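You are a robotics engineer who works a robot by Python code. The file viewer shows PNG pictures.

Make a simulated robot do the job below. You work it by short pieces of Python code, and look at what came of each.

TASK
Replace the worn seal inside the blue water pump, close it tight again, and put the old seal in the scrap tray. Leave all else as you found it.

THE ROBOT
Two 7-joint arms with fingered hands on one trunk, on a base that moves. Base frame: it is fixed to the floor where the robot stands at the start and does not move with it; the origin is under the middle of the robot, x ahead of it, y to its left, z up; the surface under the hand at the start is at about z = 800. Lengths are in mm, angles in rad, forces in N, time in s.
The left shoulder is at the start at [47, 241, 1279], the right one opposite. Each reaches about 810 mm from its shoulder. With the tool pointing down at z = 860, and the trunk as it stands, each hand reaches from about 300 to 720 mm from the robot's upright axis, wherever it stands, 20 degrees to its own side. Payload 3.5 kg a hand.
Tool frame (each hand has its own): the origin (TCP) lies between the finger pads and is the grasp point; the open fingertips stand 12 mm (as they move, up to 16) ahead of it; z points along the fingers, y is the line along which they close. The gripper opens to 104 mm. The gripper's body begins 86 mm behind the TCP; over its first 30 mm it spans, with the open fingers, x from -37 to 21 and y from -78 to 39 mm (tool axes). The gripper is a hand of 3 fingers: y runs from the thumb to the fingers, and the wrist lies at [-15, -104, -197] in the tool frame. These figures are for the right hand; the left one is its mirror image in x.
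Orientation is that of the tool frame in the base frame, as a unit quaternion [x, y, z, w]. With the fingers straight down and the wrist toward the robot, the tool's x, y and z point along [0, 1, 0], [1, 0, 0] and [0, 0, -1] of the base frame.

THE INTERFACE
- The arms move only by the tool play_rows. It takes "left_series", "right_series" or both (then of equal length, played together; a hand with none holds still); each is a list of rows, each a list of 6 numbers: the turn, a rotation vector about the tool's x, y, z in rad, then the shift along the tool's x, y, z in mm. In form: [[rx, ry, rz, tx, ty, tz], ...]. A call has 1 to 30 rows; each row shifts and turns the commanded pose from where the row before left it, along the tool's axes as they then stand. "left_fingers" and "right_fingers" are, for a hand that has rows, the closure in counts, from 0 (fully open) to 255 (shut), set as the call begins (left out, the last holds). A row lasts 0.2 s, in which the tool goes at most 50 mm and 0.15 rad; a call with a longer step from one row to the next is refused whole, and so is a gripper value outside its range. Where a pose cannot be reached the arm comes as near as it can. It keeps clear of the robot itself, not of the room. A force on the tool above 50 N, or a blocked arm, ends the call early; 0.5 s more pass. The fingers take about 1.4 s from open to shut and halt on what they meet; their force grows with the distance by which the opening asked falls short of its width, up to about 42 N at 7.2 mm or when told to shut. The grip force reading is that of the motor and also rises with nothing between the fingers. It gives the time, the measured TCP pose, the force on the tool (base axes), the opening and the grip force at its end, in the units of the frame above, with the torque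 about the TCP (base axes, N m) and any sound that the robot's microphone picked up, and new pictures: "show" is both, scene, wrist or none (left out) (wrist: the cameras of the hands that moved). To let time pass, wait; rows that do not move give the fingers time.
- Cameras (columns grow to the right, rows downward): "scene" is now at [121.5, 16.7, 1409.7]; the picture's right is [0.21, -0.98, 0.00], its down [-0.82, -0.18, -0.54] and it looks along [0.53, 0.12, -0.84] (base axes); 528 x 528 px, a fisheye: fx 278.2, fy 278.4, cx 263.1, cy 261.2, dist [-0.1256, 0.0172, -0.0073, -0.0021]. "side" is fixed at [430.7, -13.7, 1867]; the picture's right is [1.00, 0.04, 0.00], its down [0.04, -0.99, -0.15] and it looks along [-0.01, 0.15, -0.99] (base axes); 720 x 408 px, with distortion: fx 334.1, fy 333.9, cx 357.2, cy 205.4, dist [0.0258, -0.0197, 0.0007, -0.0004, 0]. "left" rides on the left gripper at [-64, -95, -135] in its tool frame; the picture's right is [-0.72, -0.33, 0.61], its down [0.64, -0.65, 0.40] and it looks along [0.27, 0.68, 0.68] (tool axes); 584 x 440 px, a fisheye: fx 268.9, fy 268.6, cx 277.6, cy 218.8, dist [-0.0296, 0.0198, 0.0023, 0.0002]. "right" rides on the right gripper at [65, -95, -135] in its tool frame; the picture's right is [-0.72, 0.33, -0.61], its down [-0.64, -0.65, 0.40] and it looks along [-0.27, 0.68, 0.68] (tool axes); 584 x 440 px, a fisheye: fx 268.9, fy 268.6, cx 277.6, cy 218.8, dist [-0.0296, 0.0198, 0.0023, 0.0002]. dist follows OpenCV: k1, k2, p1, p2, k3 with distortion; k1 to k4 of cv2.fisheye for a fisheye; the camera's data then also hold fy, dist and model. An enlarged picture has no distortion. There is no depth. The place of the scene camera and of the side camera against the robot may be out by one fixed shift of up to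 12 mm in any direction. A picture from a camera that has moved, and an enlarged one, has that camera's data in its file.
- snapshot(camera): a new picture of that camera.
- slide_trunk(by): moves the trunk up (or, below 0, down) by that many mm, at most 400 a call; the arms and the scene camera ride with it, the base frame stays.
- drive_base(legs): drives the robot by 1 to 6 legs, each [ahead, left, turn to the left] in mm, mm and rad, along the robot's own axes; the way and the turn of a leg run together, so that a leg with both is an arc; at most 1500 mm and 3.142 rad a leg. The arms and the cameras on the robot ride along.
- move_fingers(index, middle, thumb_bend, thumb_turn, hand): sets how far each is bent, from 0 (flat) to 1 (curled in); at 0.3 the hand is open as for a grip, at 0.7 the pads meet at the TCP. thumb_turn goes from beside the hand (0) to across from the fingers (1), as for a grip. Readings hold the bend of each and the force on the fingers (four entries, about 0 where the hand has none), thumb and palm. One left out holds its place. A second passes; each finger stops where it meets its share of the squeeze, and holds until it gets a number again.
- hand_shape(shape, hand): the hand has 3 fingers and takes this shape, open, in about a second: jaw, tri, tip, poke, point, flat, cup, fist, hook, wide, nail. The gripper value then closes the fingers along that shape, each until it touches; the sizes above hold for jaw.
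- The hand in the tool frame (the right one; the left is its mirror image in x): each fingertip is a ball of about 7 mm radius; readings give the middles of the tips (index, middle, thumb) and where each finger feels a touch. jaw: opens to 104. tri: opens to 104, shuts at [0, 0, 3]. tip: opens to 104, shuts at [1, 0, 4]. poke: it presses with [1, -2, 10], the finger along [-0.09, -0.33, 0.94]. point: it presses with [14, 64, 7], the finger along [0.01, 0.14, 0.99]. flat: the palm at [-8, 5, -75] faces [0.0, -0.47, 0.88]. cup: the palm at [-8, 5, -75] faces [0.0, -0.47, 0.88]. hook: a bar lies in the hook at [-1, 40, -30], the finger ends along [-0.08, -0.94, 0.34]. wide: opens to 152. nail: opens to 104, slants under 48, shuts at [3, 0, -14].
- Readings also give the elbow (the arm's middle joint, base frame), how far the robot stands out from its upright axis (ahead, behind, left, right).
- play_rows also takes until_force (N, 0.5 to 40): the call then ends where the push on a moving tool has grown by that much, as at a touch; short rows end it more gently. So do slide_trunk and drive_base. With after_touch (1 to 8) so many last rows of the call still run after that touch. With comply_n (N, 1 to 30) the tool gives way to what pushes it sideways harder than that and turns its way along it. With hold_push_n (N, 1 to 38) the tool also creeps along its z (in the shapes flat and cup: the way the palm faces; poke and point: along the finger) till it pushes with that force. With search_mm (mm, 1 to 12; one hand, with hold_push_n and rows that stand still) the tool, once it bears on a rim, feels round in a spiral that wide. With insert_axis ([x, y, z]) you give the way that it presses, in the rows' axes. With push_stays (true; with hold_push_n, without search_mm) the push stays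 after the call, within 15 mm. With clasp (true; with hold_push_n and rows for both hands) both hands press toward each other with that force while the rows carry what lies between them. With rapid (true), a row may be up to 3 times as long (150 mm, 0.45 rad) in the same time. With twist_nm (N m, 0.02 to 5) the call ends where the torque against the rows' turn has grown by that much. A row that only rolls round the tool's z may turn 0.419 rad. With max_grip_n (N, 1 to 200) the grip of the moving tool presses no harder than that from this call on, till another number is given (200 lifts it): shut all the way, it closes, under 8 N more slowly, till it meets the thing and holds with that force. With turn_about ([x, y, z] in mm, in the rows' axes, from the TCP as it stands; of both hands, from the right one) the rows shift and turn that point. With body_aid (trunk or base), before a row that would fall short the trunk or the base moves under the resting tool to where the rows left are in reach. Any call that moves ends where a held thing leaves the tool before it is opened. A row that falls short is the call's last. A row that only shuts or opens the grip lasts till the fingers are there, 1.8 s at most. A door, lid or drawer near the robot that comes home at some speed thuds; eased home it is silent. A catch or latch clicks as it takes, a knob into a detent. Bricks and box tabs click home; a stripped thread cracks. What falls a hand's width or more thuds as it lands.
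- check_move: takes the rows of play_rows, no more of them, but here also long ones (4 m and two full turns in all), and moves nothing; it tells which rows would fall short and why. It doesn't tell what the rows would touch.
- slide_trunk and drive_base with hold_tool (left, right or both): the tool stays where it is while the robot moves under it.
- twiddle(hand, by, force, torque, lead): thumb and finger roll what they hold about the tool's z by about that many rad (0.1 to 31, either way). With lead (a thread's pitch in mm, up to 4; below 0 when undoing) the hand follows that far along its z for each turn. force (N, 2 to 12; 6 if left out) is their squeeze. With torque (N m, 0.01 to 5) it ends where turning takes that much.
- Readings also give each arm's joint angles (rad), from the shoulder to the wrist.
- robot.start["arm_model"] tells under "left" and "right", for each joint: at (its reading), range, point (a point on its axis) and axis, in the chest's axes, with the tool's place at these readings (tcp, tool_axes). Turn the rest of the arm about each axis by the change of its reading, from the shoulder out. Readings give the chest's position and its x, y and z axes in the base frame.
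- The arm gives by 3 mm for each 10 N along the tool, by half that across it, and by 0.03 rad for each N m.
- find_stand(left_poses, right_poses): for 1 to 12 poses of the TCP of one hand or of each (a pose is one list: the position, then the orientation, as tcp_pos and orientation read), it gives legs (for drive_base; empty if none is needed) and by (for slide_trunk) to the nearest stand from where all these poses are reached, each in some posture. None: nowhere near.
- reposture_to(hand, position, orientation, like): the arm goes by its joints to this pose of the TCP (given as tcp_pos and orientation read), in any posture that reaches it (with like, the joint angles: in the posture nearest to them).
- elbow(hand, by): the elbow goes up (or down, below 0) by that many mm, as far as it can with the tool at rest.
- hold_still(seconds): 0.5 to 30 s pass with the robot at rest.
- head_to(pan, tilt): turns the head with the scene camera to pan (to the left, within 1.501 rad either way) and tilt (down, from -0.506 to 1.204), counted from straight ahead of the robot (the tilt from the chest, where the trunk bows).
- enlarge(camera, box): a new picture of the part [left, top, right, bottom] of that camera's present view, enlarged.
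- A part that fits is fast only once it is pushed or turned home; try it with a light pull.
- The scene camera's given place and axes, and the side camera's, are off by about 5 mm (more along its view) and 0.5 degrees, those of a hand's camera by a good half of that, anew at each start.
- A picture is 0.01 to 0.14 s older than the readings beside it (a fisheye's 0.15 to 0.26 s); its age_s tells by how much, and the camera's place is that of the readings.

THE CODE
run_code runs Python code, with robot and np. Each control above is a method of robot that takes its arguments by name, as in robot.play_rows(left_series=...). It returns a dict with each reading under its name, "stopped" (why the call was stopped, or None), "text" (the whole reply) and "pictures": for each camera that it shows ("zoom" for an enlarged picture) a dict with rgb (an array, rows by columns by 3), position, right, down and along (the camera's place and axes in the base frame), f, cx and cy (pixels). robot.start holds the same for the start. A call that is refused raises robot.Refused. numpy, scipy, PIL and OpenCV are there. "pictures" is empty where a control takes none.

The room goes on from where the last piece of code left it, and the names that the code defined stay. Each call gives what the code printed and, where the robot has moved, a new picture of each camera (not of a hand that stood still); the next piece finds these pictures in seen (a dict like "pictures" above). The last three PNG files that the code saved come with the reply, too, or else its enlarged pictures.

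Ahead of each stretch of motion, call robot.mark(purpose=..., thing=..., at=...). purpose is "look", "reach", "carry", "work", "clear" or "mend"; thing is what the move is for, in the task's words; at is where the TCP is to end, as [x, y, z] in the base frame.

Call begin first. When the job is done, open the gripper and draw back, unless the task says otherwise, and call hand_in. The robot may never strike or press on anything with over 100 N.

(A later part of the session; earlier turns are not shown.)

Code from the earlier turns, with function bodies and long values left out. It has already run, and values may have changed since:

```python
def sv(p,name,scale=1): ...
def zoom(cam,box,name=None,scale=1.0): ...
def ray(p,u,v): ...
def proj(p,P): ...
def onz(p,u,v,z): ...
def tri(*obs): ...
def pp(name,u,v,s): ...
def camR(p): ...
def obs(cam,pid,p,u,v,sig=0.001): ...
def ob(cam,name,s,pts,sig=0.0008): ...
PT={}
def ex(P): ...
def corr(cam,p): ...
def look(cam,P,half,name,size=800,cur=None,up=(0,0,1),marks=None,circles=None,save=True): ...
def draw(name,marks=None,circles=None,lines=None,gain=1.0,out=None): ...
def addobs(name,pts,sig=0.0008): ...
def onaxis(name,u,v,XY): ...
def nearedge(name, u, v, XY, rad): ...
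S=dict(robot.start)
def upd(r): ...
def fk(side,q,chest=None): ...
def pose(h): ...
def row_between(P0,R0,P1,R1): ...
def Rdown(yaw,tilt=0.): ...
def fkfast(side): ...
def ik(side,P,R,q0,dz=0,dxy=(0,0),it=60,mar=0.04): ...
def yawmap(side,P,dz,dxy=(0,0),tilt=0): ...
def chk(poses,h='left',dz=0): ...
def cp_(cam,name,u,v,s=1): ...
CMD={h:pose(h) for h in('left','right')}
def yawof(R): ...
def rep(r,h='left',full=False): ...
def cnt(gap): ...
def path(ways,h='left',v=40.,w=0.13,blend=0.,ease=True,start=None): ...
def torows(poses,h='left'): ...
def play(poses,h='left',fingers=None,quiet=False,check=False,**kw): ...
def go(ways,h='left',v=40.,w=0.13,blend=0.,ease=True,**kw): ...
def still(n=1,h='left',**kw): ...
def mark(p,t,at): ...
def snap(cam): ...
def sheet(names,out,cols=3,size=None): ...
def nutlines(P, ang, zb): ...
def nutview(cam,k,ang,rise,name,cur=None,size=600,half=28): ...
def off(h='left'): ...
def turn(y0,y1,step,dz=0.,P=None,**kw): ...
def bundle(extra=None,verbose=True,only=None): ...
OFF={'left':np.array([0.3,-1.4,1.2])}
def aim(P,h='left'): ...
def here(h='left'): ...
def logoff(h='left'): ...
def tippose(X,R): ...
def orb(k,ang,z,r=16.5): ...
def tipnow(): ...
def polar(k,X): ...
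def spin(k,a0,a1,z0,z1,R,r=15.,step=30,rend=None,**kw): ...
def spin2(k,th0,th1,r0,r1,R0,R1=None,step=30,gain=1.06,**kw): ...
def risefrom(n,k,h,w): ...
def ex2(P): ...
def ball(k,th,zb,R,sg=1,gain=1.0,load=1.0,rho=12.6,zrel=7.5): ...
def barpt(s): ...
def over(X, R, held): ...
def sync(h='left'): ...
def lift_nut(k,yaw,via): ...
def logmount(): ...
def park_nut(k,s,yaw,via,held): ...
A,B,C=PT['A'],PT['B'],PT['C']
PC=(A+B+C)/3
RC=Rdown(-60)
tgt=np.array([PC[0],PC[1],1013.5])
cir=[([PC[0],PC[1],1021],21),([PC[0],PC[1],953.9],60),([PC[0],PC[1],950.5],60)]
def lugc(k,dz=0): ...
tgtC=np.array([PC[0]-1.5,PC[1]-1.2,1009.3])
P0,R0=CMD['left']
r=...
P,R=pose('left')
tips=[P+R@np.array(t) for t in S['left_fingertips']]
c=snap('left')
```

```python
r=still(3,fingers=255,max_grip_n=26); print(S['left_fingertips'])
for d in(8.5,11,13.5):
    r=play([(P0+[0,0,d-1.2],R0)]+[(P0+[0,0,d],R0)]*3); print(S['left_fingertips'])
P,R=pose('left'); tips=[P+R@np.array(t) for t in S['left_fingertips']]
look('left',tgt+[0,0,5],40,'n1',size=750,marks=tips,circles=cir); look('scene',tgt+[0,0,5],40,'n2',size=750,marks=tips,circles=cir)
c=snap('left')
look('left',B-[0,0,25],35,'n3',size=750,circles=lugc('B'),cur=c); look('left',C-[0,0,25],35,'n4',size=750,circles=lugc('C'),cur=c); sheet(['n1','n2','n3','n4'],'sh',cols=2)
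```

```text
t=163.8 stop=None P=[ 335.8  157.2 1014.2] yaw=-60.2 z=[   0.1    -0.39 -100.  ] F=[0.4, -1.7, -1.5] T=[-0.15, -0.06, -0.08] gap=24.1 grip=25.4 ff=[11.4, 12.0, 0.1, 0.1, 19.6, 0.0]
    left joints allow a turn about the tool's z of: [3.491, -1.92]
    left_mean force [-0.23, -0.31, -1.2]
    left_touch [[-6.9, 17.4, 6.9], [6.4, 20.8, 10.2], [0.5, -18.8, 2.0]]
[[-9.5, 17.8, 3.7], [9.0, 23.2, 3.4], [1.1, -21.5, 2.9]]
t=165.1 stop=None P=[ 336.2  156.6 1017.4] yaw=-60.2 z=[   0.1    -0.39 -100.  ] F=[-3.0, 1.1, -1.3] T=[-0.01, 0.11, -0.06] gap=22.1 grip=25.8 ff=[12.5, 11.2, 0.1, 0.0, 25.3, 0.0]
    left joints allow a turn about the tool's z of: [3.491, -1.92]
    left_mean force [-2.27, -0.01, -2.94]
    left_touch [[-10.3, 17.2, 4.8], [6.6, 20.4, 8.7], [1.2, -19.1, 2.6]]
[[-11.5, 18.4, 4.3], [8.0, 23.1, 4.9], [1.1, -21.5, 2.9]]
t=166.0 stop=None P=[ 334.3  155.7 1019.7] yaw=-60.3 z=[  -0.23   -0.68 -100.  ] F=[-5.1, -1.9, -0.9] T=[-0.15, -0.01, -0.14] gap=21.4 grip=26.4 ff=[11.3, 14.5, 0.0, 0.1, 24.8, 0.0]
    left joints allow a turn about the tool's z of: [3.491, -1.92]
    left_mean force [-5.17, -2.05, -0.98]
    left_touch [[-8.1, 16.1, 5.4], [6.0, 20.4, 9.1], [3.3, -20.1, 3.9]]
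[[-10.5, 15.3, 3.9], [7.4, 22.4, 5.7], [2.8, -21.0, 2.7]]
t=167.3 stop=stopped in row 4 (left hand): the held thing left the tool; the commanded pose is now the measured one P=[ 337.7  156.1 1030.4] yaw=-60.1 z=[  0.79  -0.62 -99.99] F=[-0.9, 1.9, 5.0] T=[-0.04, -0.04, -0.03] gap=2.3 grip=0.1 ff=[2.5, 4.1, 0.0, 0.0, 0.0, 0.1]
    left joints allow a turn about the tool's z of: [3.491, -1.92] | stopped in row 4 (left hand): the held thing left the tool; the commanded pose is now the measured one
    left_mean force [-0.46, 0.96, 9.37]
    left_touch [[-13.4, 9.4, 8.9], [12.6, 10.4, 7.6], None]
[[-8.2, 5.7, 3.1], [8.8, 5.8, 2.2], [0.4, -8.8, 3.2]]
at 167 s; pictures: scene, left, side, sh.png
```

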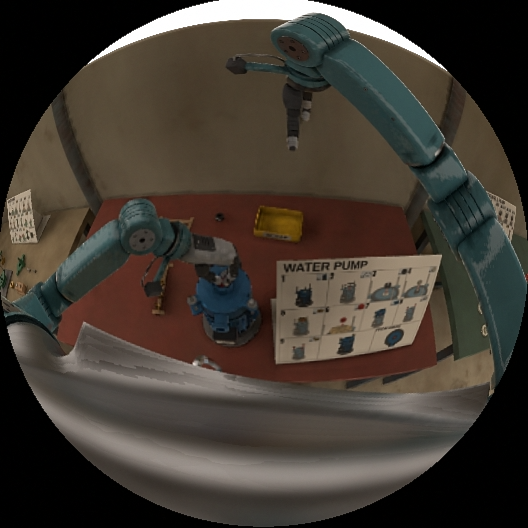

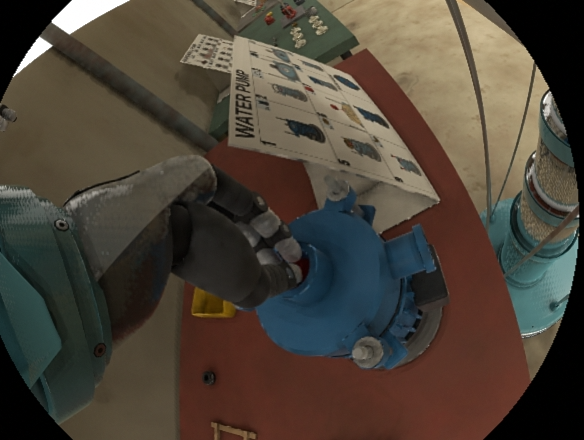

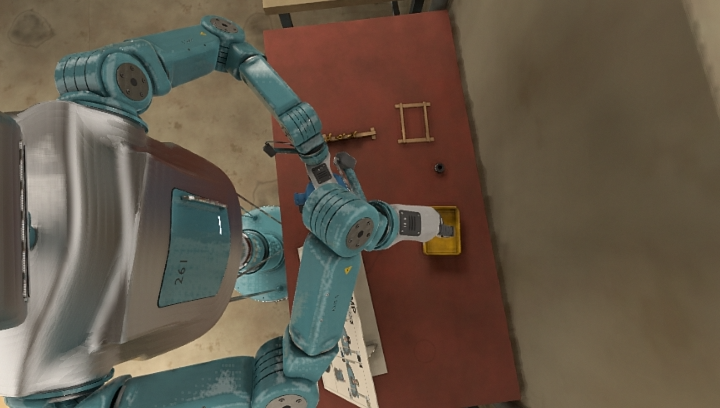

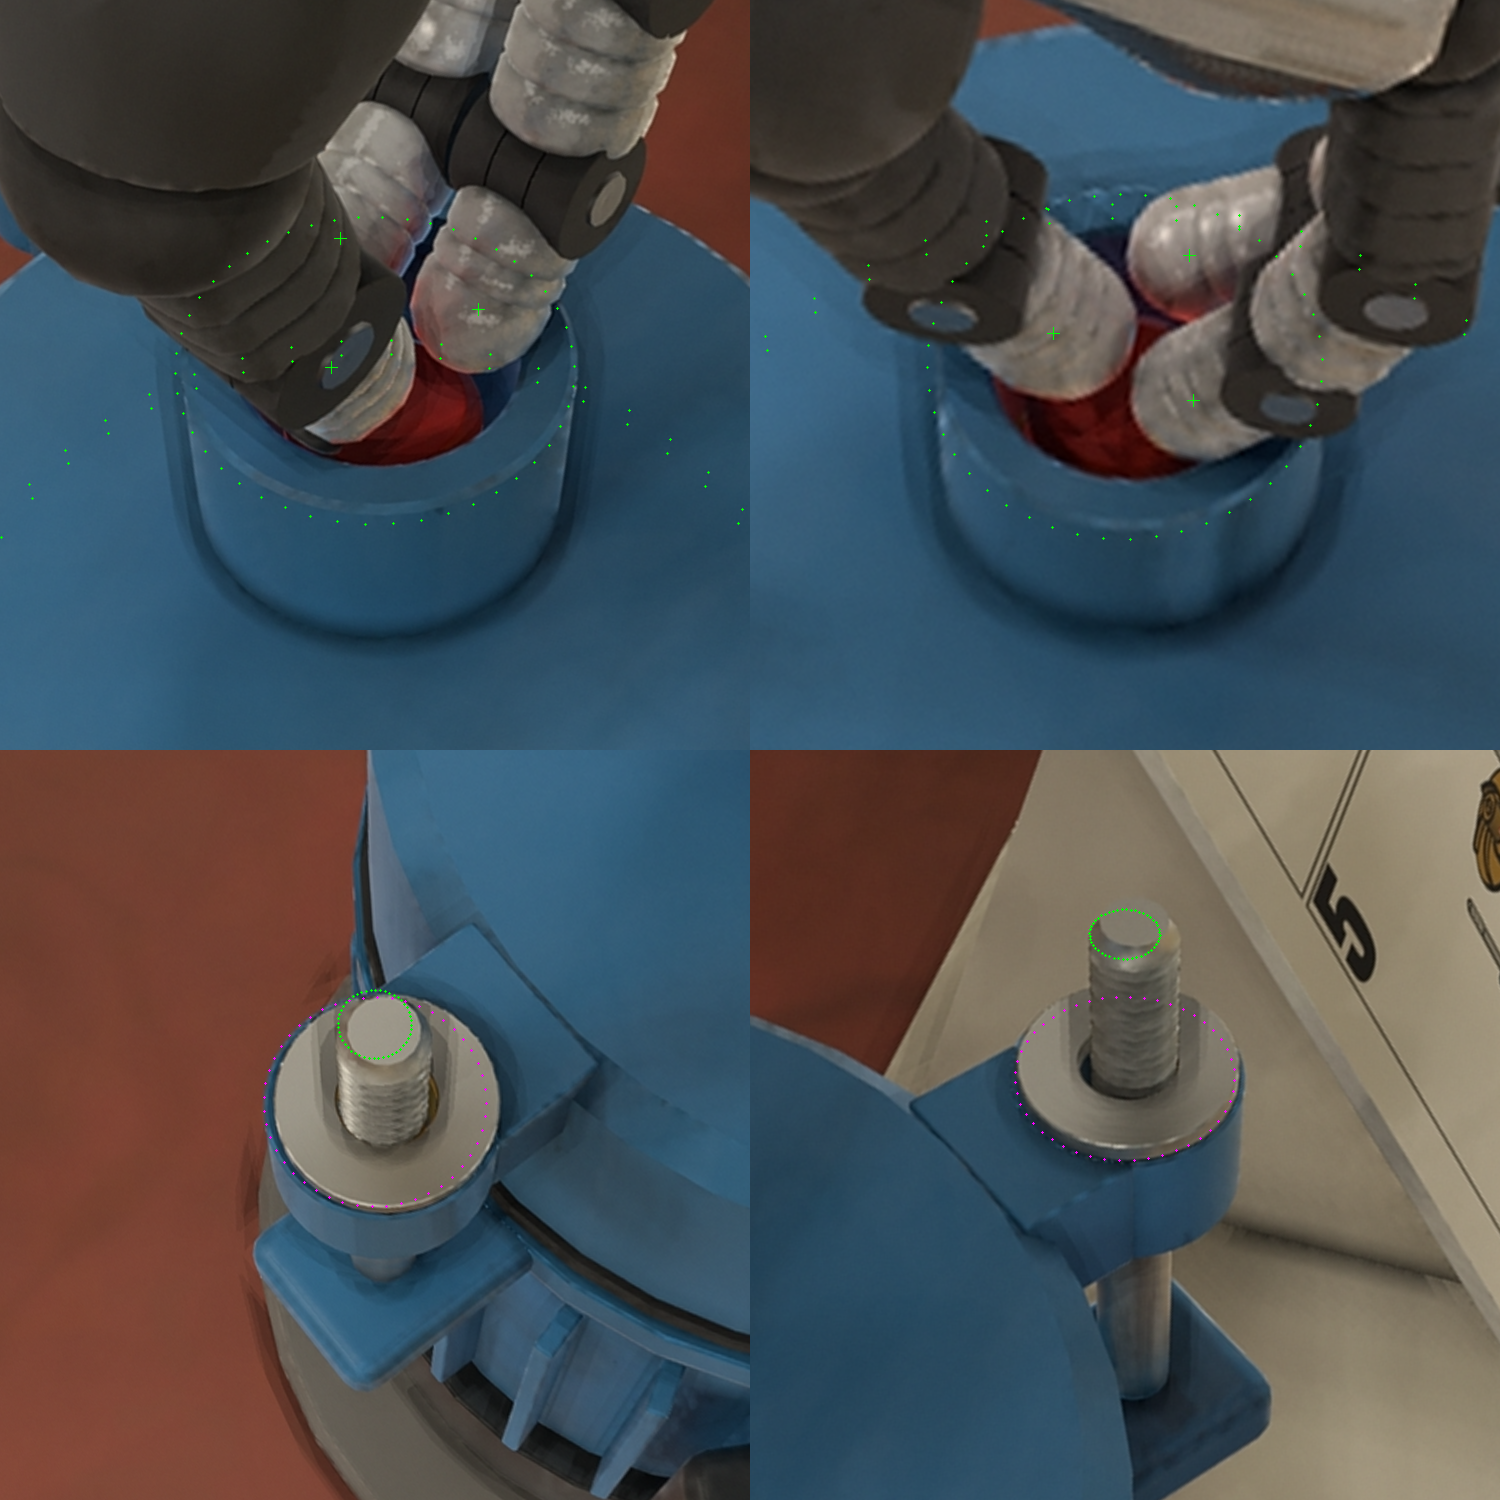

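```python
tgtC=np.array([PC[0]-1.2,PC[1]-1.0,1009.5])
mark('mend','casing of the pump',tgtC)
P0,R0=CMD['left']; up=np.array([tgtC[0],tgtC[1],1036.])
r=play([(P0+[0,0,4],RC)],quiet=True)
r=play([(up,RC)]*3,fingers=cnt(52),max_grip_n=6,quiet=True); logoff()
r=go([(tgtC,RC)],v=7,until_force=6); logoff(); print(S['left_fingertips'])
r=still(5,fingers=255,max_grip_n=6); print(S['left_fingertips'])
mark('carry','casing of the pump',tgtC+[0,0,4.5])
P0,R0=CMD['left']; names=[]
for d in(1.5,3,4.5):
    r=play([(P0+[0,0,d],R0)]*3); print(S['left_fingertips'])
    c=snap('left')
    look('left',C-[0,0,20],22,f'c{d}',size=500,circles=lugc('C'),cur=c); look('scene',tgt+[0,0,5],36,f's{d}',size=500,circles=cir); names.append(d)
sheet([f'c{d}' for d in names]+[f's{d}' for d in names],'sh')
```

```text
read-cmd [-1.45  1.51 -5.1 ] fk-cmd [ 0.06 -0.14 -5.19] rot [ 2.31  6.83 -3.55] chest [10.0, -0.5, 1389.3]
t=171.3 stop=stopped in row 6 (left hand): the force on the tool changed by as much as was asked; the commanded pose now lies on the row's line, as far along as the tool got P=[ 336.6  156.6 1008.4] yaw=-60.3 z=[   0.    0. -100.] F=[0.3, 0.0, 1.3] T=[-0.03, -0.02, 0.02] gap=50.9 grip=0.0 ff=[0.3, 0.3, 0.1, 0.0, 0.1, 0.0]
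    left joints allow a turn about the tool's z of: [3.491, -1.92] | stopped in row 6 (left hand): the force on the tool changed by as much as was asked; the commanded pose now lies on the row's line, as far along as the tool got
    left_touch [None, [12.2, 32.5, 11.6], None]
   read-cmd [0. 0. 0.] fk-cmd [-0.65 -0.42  0.23] rot [0. 0. 0.] chest [9.9, -0.6, 1389.3]
[[-8.9, 32.8, 4.1], [8.5, 32.5, 4.4], [-0.1, -33.6, 3.7]]
t=172.8 stop=None P=[ 336.7  156.2 1008.2] yaw=-60.3 z=[  -0.19   -0.05 -100.  ] F=[-0.2, -2.3, -0.7] T=[0.0, -0.04, -0.03] gap=36.7 grip=5.0 ff=[2.4, 3.5, 0.0, 0.0, 3.5, 0.0]
    left joints allow a turn about the tool's z of: [3.491, -1.92]
    left_mean force [0.41, -0.96, 0.55]
    left_touch [[-4.7, 20.0, 3.7], [8.8, 21.5, 4.9], [-0.5, -21.5, 3.6]]
[[-8.2, 24.4, 4.1], [10.0, 25.8, 3.8], [0.2, -25.6, 3.0]]
t=173.9 stop=None P=[ 336.7  156.1 1008.7] yaw=-60.3 z=[   0.    0. -100.] F=[-0.2, -1.1, -0.6] T=[-0.03, -0.07, -0.02] gap=35.6 grip=6.2 ff=[2.9, 3.2, 0.0, 0.0, 4.3, 0.0]
    left joints allow a turn about the tool's z of: [3.491, -1.92]
    left_mean force [0.58, -2.06, -1.96]
    left_touch [[-6.3, 18.4, 4.1], [7.7, 21.4, 4.5], [0.1, -20.1, 2.9]]
[[-8.5, 22.9, 3.7], [8.2, 25.3, 3.2], [0.2, -25.6, 3.0]]
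t=174.9 stop=None P=[ 336.1  157.  1010.3] yaw=-60.3 z=[   0.    0. -100.] F=[-0.8, -1.8, -2.2] T=[0.0, -0.02, 0.01] gap=33.1 grip=6.1 ff=[2.2, 2.9, 0.0, 0.0, 4.0, 0.1]
    left joints allow a turn about the tool's z of: [3.491, -1.92]
    left_mean force [-0.05, -1.21, -2.8]
    left_touch [[-7.4, 17.8, 4.0], [8.7, 20.1, 4.0], [-1.3, -19.5, 2.9]]
[[-9.0, 21.6, 4.1], [8.1, 23.7, 3.6], [-0.2, -23.9, 3.5]]
t=175.6 stop=None P=[ 335.7  156.5 1012.2] yaw=-60.3 z=[  -0.19   -0.05 -100.  ] F=[-0.6, -1.3, -3.6] T=[-0.01, 0.03, -0.06] gap=33.7 grip=6.6 ff=[2.2, 2.9, 0.1, 0.1, 4.1, 0.1]
    left joints allow a turn about the tool's z of: [3.491, -1.92]
    left_mean force [-0.11, -0.97, -3.86]
    left_touch [[-6.3, 17.8, 4.3], [8.5, 19.5, 4.3], [-0.6, -20.2, 3.1]]
[[-8.7, 21.8, 4.0], [8.1, 23.7, 3.6], [-0.2, -23.9, 3.5]]
at 176 s; pictures: scene, left, side, sh.png
```

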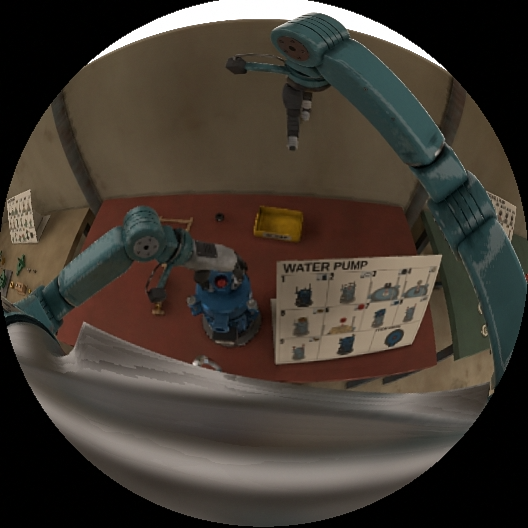

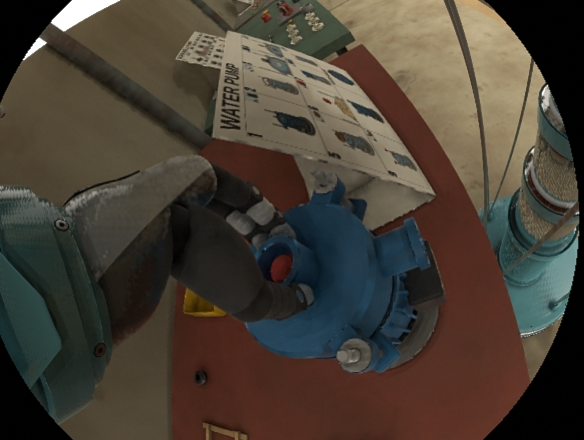

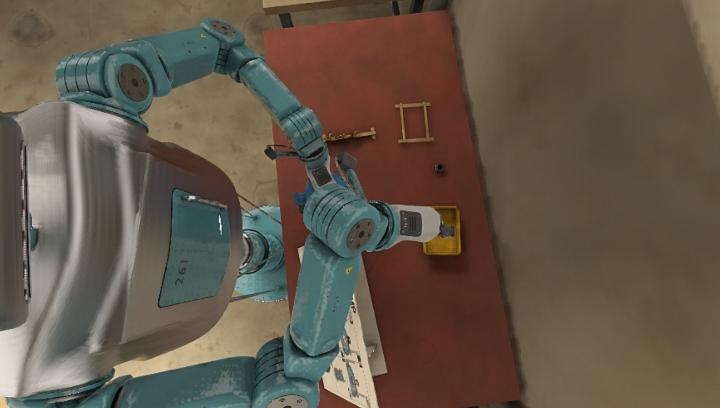

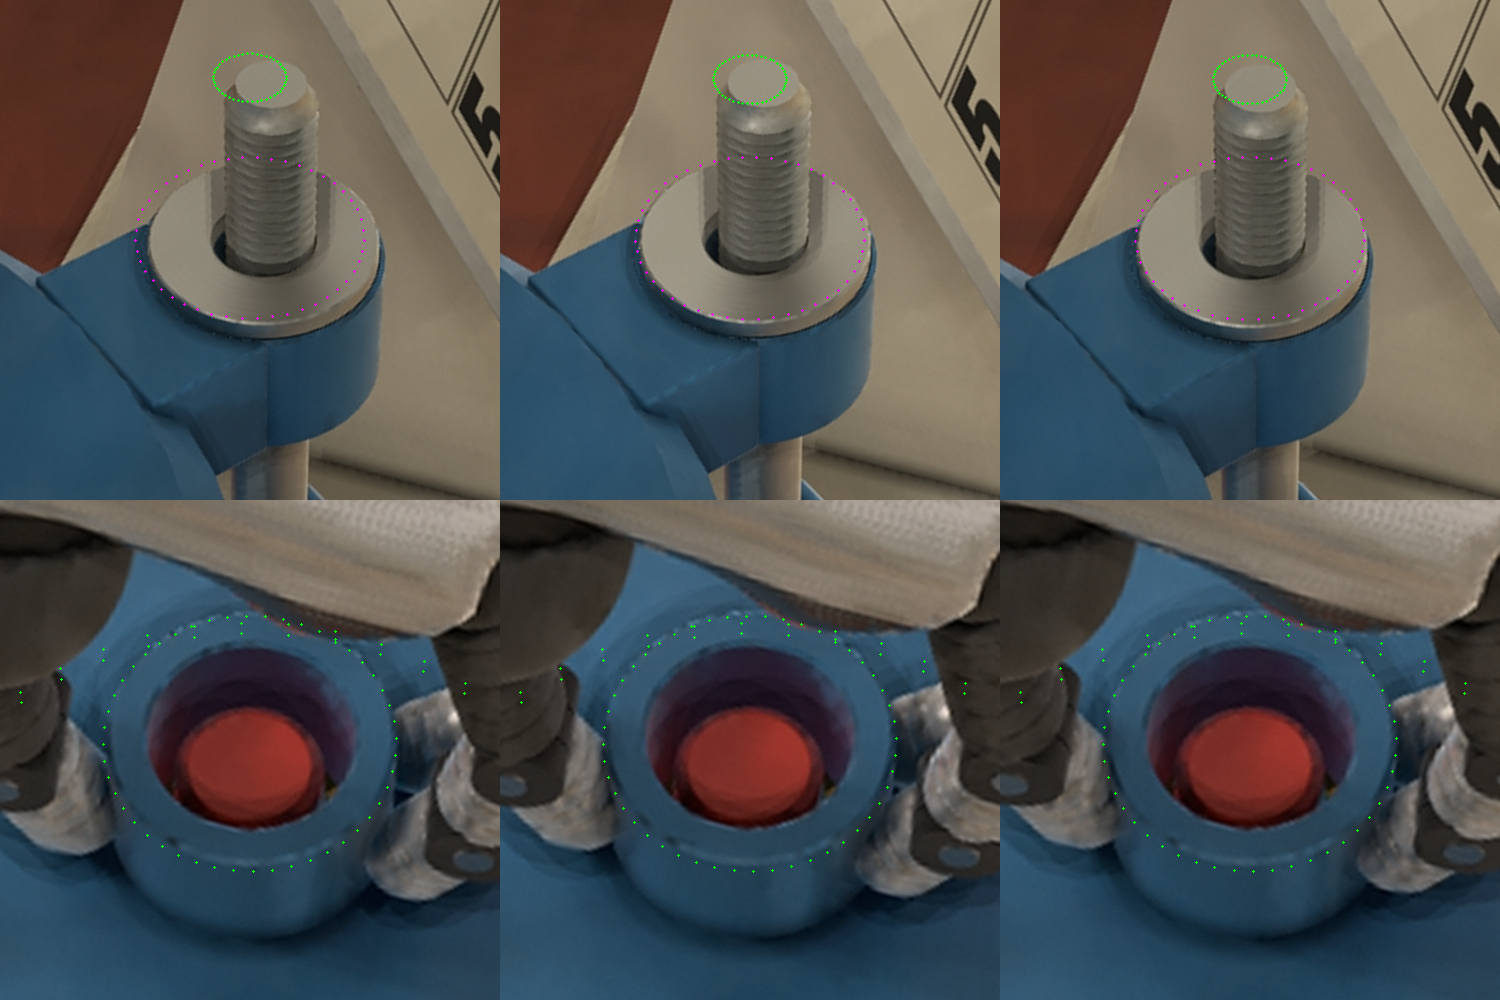

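```python
names=[]
for d in(6,7.5,9):
    r=play([(P0+[0,0,d],R0)]*3); print(S['left_fingertips'])
    c=snap('left')
    look('left',C-[0,0,20],22,f'c{d}',size=500,circles=lugc('C'),cur=c); look('scene',tgt+[0,0,5],36,f's{d}',size=500,circles=cir); names.append(d)
sheet([f'c{d}' for d in names]+[f's{d}' for d in names],'sh')
```

```text
t=176.4 stop=None P=[ 336.6  157.3 1014.4] yaw=-60.3 z=[   0.    0. -100.] F=[-0.1, -1.5, -1.9] T=[-0.03, -0.03, -0.01] gap=31.3 grip=5.5 ff=[2.3, 2.7, 0.0, 0.0, 3.4, 0.0]
    left joints allow a turn about the tool's z of: [3.491, -1.92]
    left_mean force [0.11, -1.46, -2.04]
    left_touch [[-7.2, 17.9, 4.3], [9.0, 20.7, 3.9], [0.0, -20.3, 1.8]]
[[-8.1, 20.9, 4.9], [8.1, 23.7, 3.6], [0.3, -23.1, 2.1]]
t=177.0 stop=None P=[ 335.2  157.  1015.1] yaw=-60.3 z=[  -0.19   -0.05 -100.  ] F=[-0.1, -1.6, -2.7] T=[-0.02, 0.03, -0.02] gap=30.6 grip=6.2 ff=[2.2, 2.6, 0.0, 0.0, 3.7, 0.1]
    left joints allow a turn about the tool's z of: [3.491, -1.92]
    left_mean force [0.08, -1.19, -2.57]
    left_touch [[-6.9, 18.3, 4.3], [8.0, 21.5, 3.7], [-0.6, -20.2, 1.7]]
[[-8.9, 19.2, 4.5], [8.1, 23.7, 3.6], [0.3, -23.1, 2.1]]
t=177.7 stop=None P=[ 334.5  155.4 1016.7] yaw=-60.3 z=[  -0.19   -0.05 -100.  ] F=[-0.9, -1.3, -3.5] T=[-0.01, 0.02, -0.03] gap=30.5 grip=6.3 ff=[2.2, 2.3, 0.1, 0.0, 3.9, 0.1]
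    left joints allow a turn about the tool's z of: [3.491, -1.92]
    left_mean force [-0.45, -0.97, -3.07]
    left_touch [[-6.2, 18.3, 3.4], [7.3, 20.4, 3.8], [-0.1, -19.5, 2.2]]
[[-8.9, 19.2, 4.5], [8.1, 23.7, 3.6], [0.3, -23.1, 2.1]]
at 178 s; pictures: scene, left, side, sh.png
```

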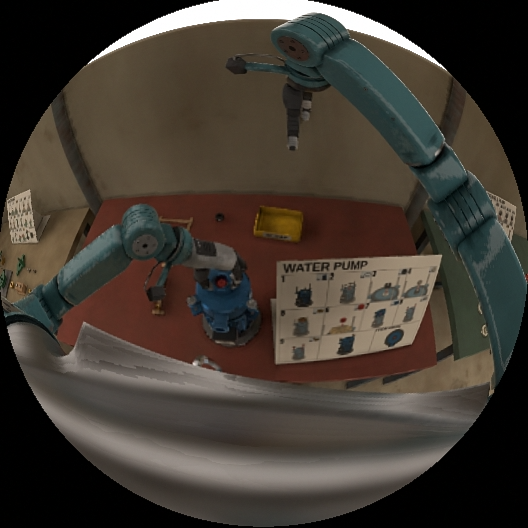

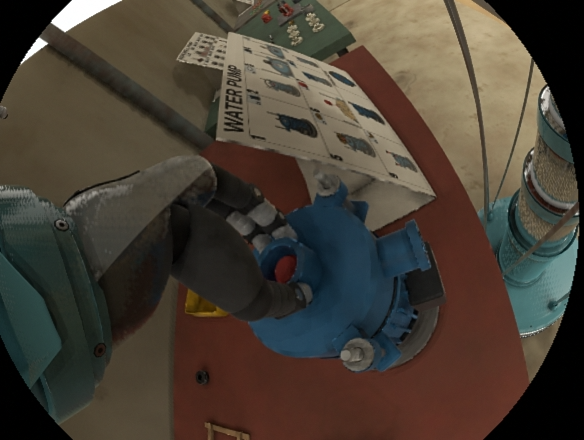

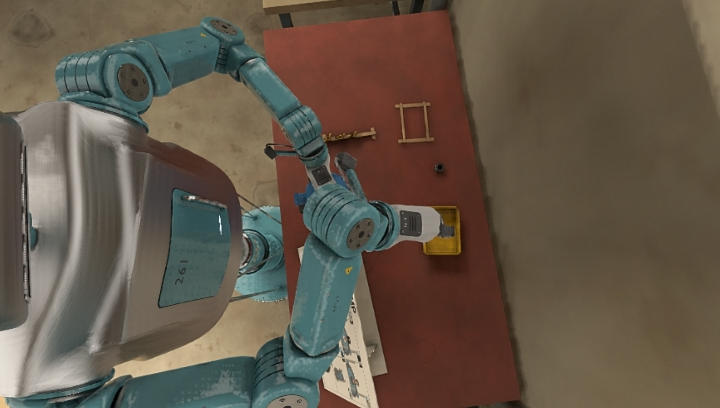

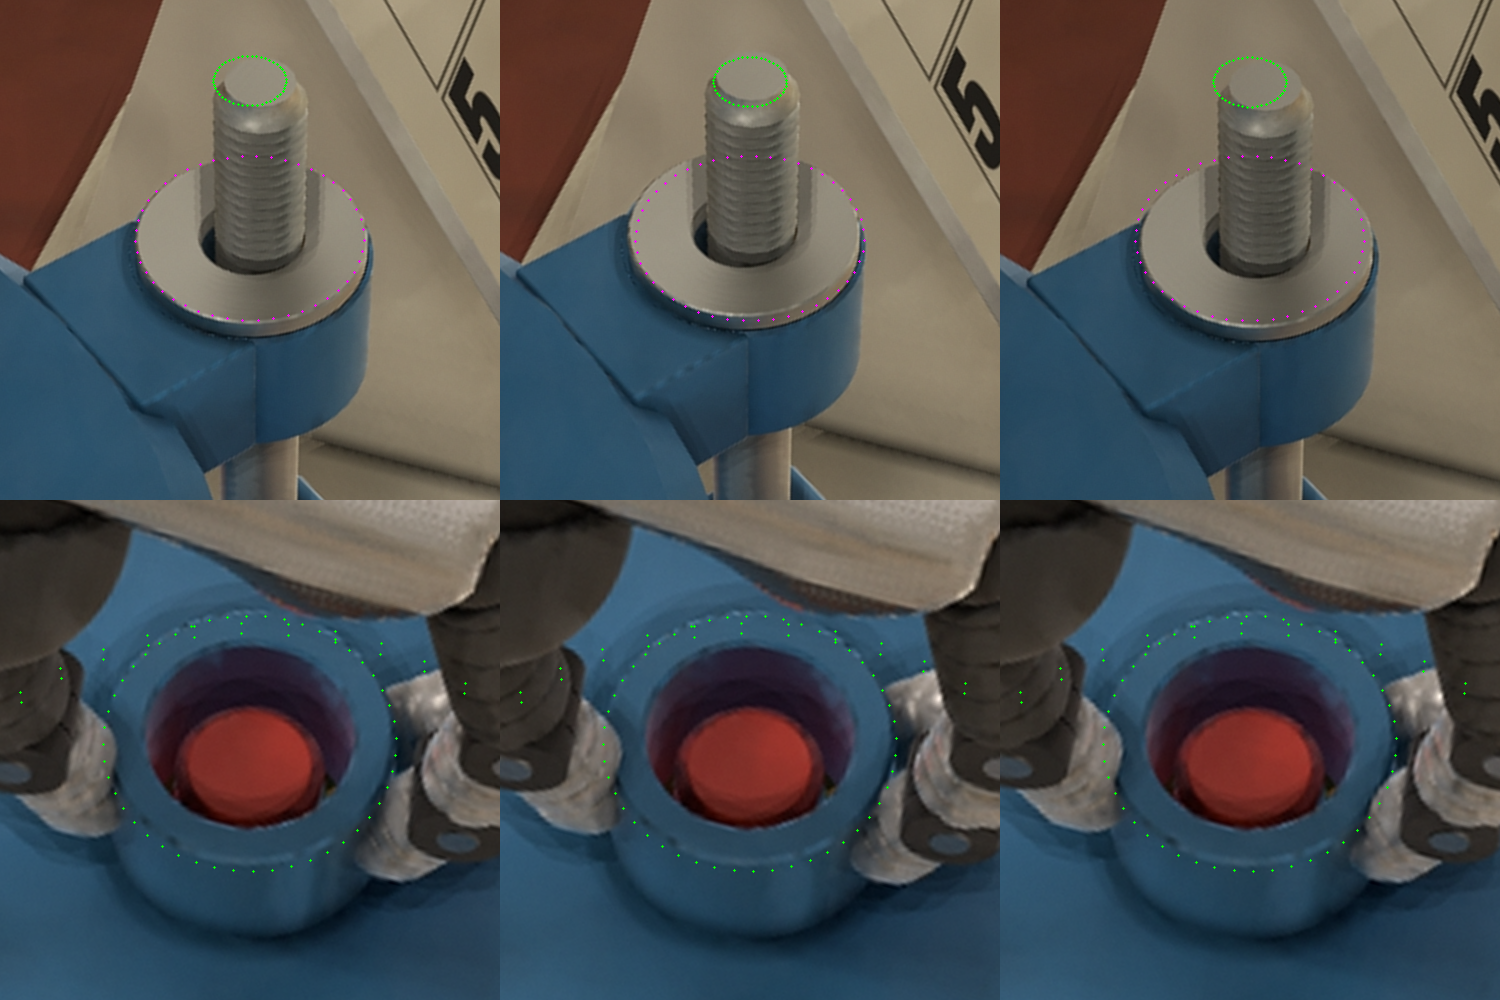

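```python
c=snap('left'); 
look('left',[382,53,1062],40,'n1',size=600,cur=c,marks=[[382,53,1062]]); look('scene',[382,53,1062],40,'n2',size=600,marks=[[382,53,1062]]); sheet(['n1','n2'],'sh',cols=2)
print(chk([([337,157,1050],Rdown(-78)),([337,157,975],Rdown(-78)),([337,157,1055],Rdown(-78)),([505,275,1050],Rdown(-65)),([505,275,818],Rdown(-55))]))
```

```text
every row is in reach
at 178 s; pictures: scene, side, sh.png
```

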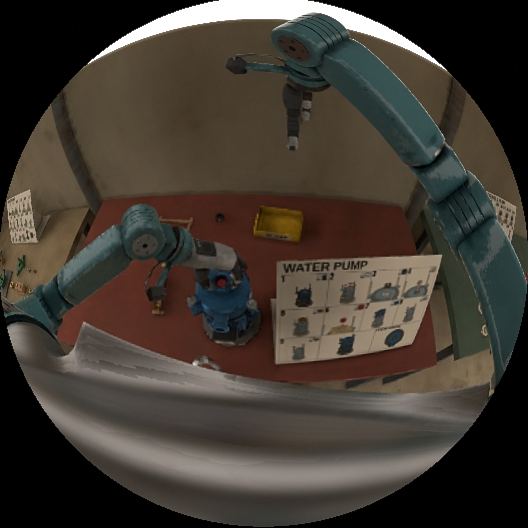

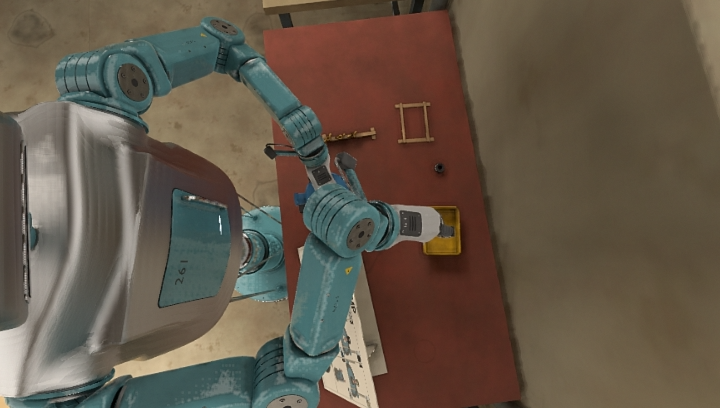

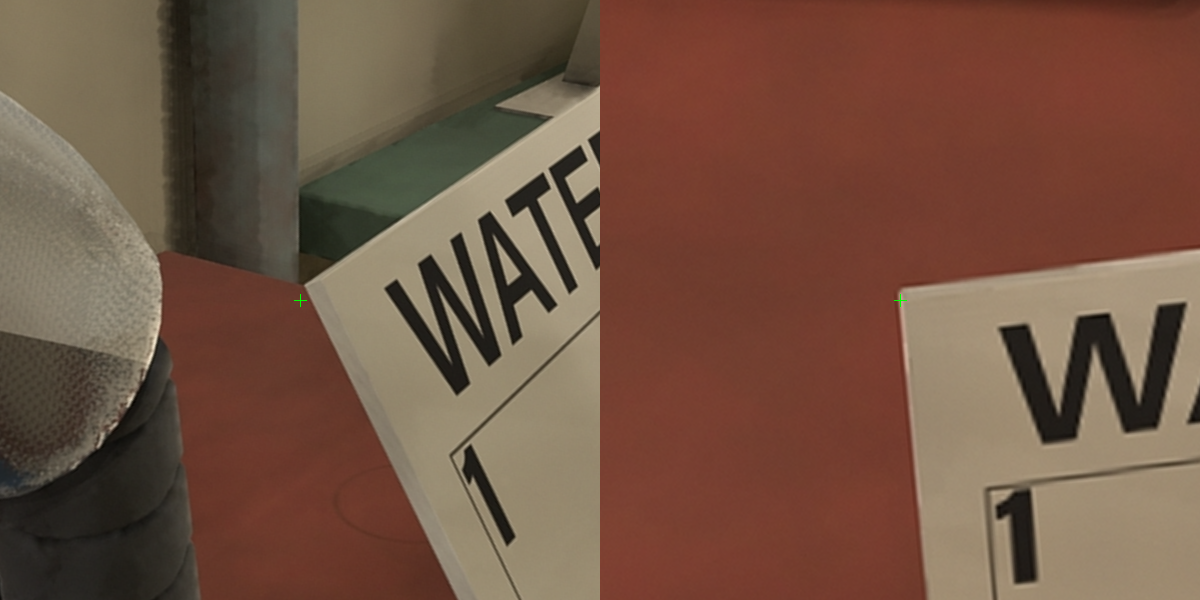

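```python
RW=Rdown(-78)
mark('mend','casing of the pump',[PC[0],PC[1],1008])
P0,R0=CMD['left']; OFF['left']=np.array([0.,0.,0.])
r=play([(P0,R0)]+path([(np.array([PC[0]-1,PC[1]+2,1042]),RW)],v=10),fingers=cnt(80),max_grip_n=14,quiet=True)
r=upd(robot.hand_shape(shape='wide',hand='left')); rep(r); print(S['left_fingertips'],S['left_bend']); logoff()
r=go([(np.array([PC[0]-1,PC[1],1008]),RW)],v=12,fingers=10,until_force=5); print(S['left_fingertips'],S['left_bend']); logoff()
P,R=pose('left'); tips=[P+R@np.array(t) for t in S['left_fingertips']]
cir2=[([PC[0],PC[1],997.3],56),([PC[0],PC[1],993.3],60)]
look('left',PC-[0,0,10],105,'n1',size=800,marks=tips,circles=cir2); look('scene',PC-[0,0,10],105,'n2',size=800,marks=tips,circles=cir2); sheet(['n1','n2'],'sh',cols=2)
```

```text
t=181.3 stop=None P=[ 334.8  159.2 1042.7] yaw=-77.6 z=[  -0.46    0.55 -100.  ] F=[1.1, -0.5, 0.1] T=[-0.01, 0.01, 0.0] gap=149.6 grip=0.1 ff=[0.1, 0.0, 0.0, 0.0, 0.0, 0.1]
[[-6.0, 81.9, -13.9], [11.4, 81.3, -11.9], [1.7, -82.4, -13.0]] [0.14, 0.17, 0.0, 1.0]
   read-cmd [-1.25  0.01  0.7 ] fk-cmd [-0.26 -0.89  0.8 ] rot [5.55 4.61 7.02] chest [10.1, -0.6, 1389.3]
t=183.1 stop=None P=[ 336.3  156.8 1008.7] yaw=-77.6 z=[  -0.26    0.57 -100.  ] F=[0.7, 0.3, 0.1] T=[-0.03, 0.0, 0.0] gap=146.1 grip=0.0 ff=[0.0, 0.0, 0.0, 0.1, 0.1, 0.0]
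    left joints allow a turn about the tool's z of: [3.316, -2.269]
[[-6.5, 78.8, -12.3], [10.8, 80.4, -9.8], [0.4, -81.1, -12.4]] [0.17, 0.18, 0.0, 1.0]
   read-cmd [ 0.25 -0.39  0.7 ] fk-cmd [0.   0.45 0.07] rot [5.76 2.62 7.02] chest [10.1, -0.6, 1389.3]
at 183 s; pictures: scene, left, side, sh.png
```

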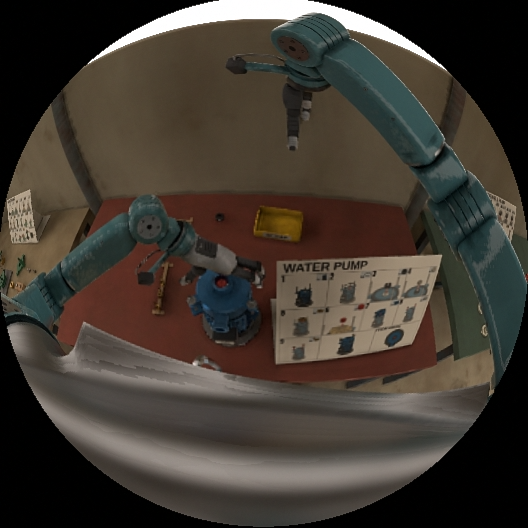

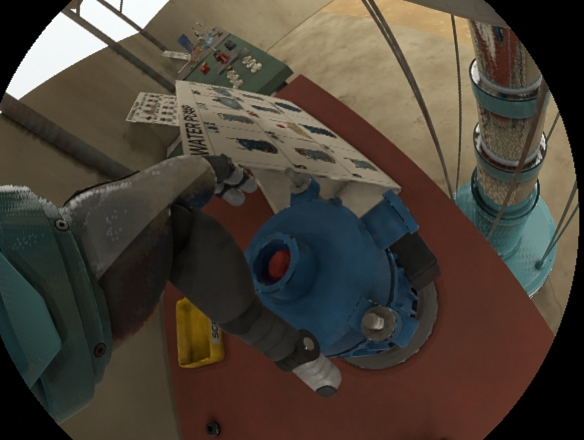

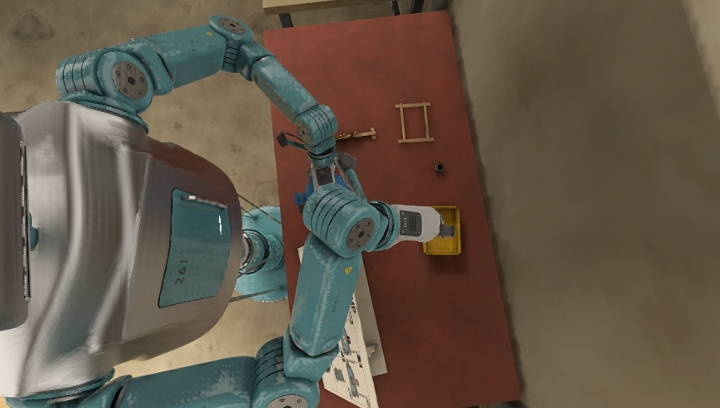

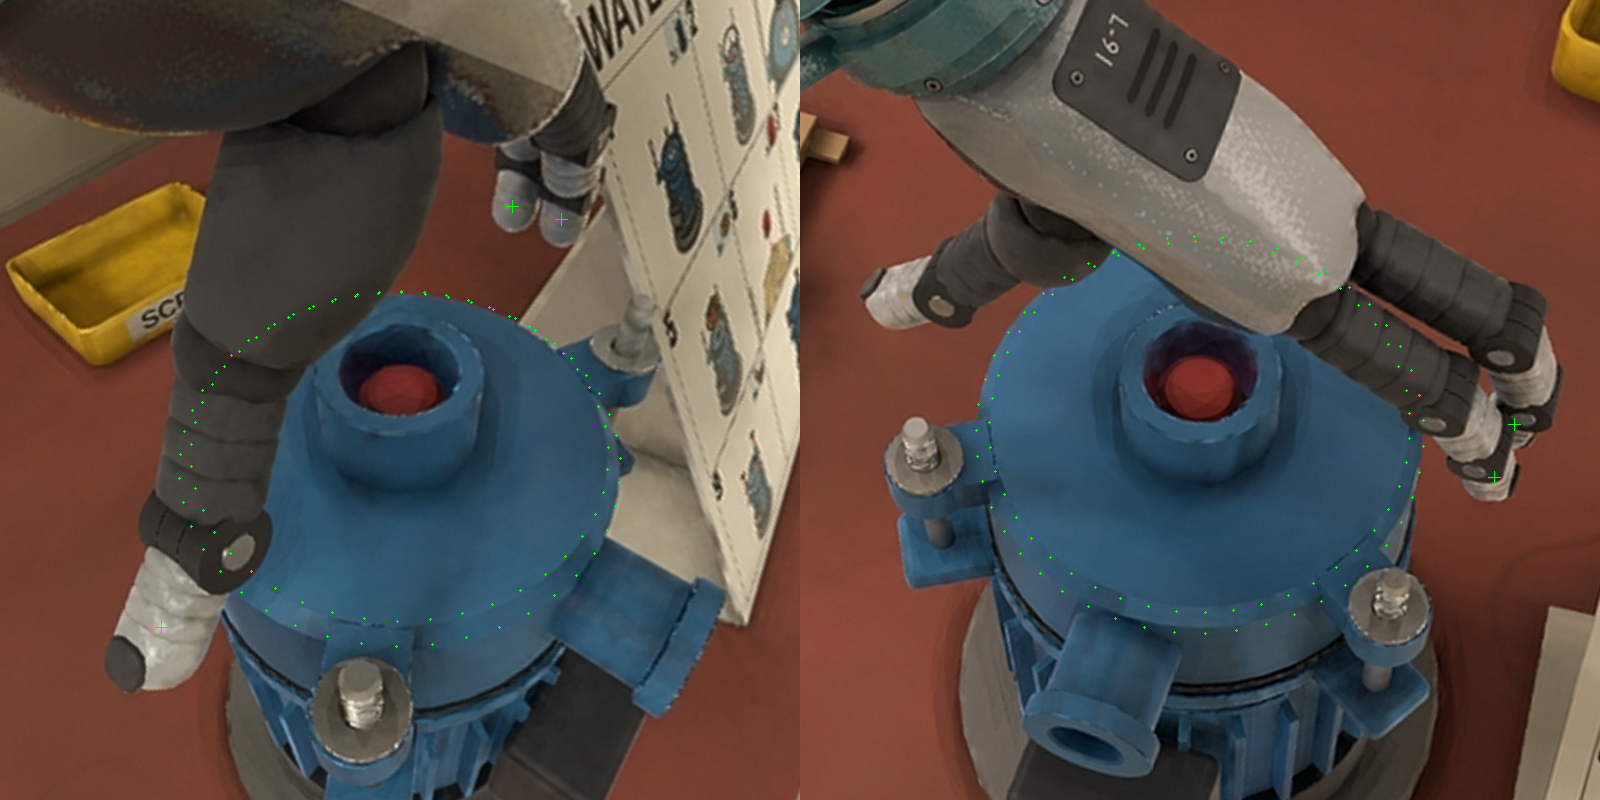

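```python
tgtW=np.array([PC[0]-1.8,PC[1]-0.5,984.5])
r=go([(tgtW,RW)],v=7,fingers=22,until_force=5); print(S['left_fingertips'],S['left_bend']); logoff()
r=still(5,fingers=255,max_grip_n=16); print(S['left_fingertips'],S['left_bend'])
mark('carry','casing of the pump',tgtW+[0,0,5])
P0,R0=CMD['left']; names=[]
for d in(1.5,3,5):
    r=play([(P0+[0,0,d],R0)]*3); print(S['left_fingertips'])
    c=snap('left')
    look('left',C-[0,0,20],22,f'c{d}',size=500,circles=lugc('C'),cur=c); look('left',B-[0,0,20],22,f's{d}',size=500,circles=lugc('B'),cur=c); names.append(d)
sheet([f'c{d}' for d in names]+[f's{d}' for d in names],'sh')
P,R=pose('left'); tips=[P+R@np.array(t) for t in S['left_fingertips']]
look('left',tips[2],40,'n1',size=750,marks=tips,circles=cir2); look('scene',tips[0],40,'n2',size=750,marks=tips,circles=cir2); sheet(['n1','n2'],'sh2',cols=2)
```

```text
t=184.7 stop=None P=[333.3 156.1 984.5] yaw=-77.6 z=[  -0.48    0.75 -100.  ] F=[-0.2, 0.7, -0.2] T=[-0.02, 0.01, 0.01] gap=138.6 grip=0.0 ff=[0.0, 0.0, 0.0, 0.1, 0.0, 0.0]
    left joints allow a turn about the tool's z of: [3.316, -2.269]
[[-5.9, 75.3, -8.3], [11.6, 77.2, -8.3], [-0.7, -77.0, -9.2]] [0.2, 0.2, 0.0, 1.0]
   read-cmd [-1.95 -0.59  0.  ] fk-cmd [-0.62 -0.57 -0.9 ] rot [7.54 4.82 7.02] chest [10.0, -0.6, 1389.3]
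t=187.1 stop=None P=[334.4 157.  986.1] yaw=-77.7 z=[  -0.26    0.58 -100.  ] F=[0.6, 0.4, 2.7] T=[0.03, 0.01, -0.06] gap=113.0 grip=15.9 ff=[10.6, 8.8, 0.1, 0.0, 19.9, 0.1]
    left joints allow a turn about the tool's z of: [3.316, -2.269]
    left_mean force [0.04, -0.35, 0.81]
    left_touch [[-5.8, 58.8, -7.3], [11.4, 59.6, 3.0], [0.2, -57.5, -6.9]]
[[-5.8, 63.9, -0.3], [10.8, 64.0, 2.8], [0.1, -64.2, -0.7]] [0.28, 0.28, 0.38, 0.97]
t=187.7 stop=None P=[334.3 157.1 986.2] yaw=-77.7 z=[  -0.26    0.58 -100.  ] F=[0.2, 0.4, -0.1] T=[0.01, 0.01, -0.02] gap=113.0 grip=16.1 ff=[12.1, 9.0, 0.0, 0.1, 21.0, 0.0]
    left joints allow a turn about the tool's z of: [3.491, -2.269]
    left_mean force [0.14, 0.33, 0.75]
    left_touch [[-5.5, 58.7, -7.6], [11.1, 58.6, 3.7], [0.1, -57.7, -7.3]]
[[-6.9, 64.1, -0.8], [10.8, 64.0, 2.8], [-0.3, -63.2, -1.2]]
t=188.6 stop=None P=[334.1 156.7 986.1] yaw=-77.7 z=[  -0.46    0.55 -100.  ] F=[0.8, -1.2, -4.6] T=[0.01, 0.01, 0.0] gap=113.0 grip=15.9 ff=[11.3, 9.0, 0.0, 0.0, 19.8, 0.1]
    left joints allow a turn about the tool's z of: [3.316, -2.269]
    left_mean force [-0.05, -0.07, -4.95]
    left_touch [[-5.7, 58.9, -7.4], [9.5, 58.8, 3.5], [-0.3, -58.7, -6.0]]
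[[-6.8, 63.9, 0.4], [10.2, 62.9, 3.1], [-0.4, -64.4, -0.4]]
t=189.6 stop=None P=[333.1 155.  989.2] yaw=-77.6 z=[  -0.4    -0.04 -100.  ] F=[-2.1, -0.9, 0.2] T=[-0.09, 0.02, -0.04] gap=108.9 grip=15.2 ff=[8.4, 5.6, 0.0, 0.0, 14.1, 0.0]
    left joints allow a turn about the tool's z of: [3.316, -2.269]
    left_mean force [-1.76, -1.28, -0.97]
    left_touch [[-7.2, 57.0, -3.1], [10.8, 57.7, 4.2], [-0.5, -59.4, -2.4]]
[[-7.3, 59.0, 1.8], [11.4, 58.6, 4.2], [-0.7, -61.1, -0.9]]
at 190 s; pictures: scene, left, side, sh.png, sh2.png
```

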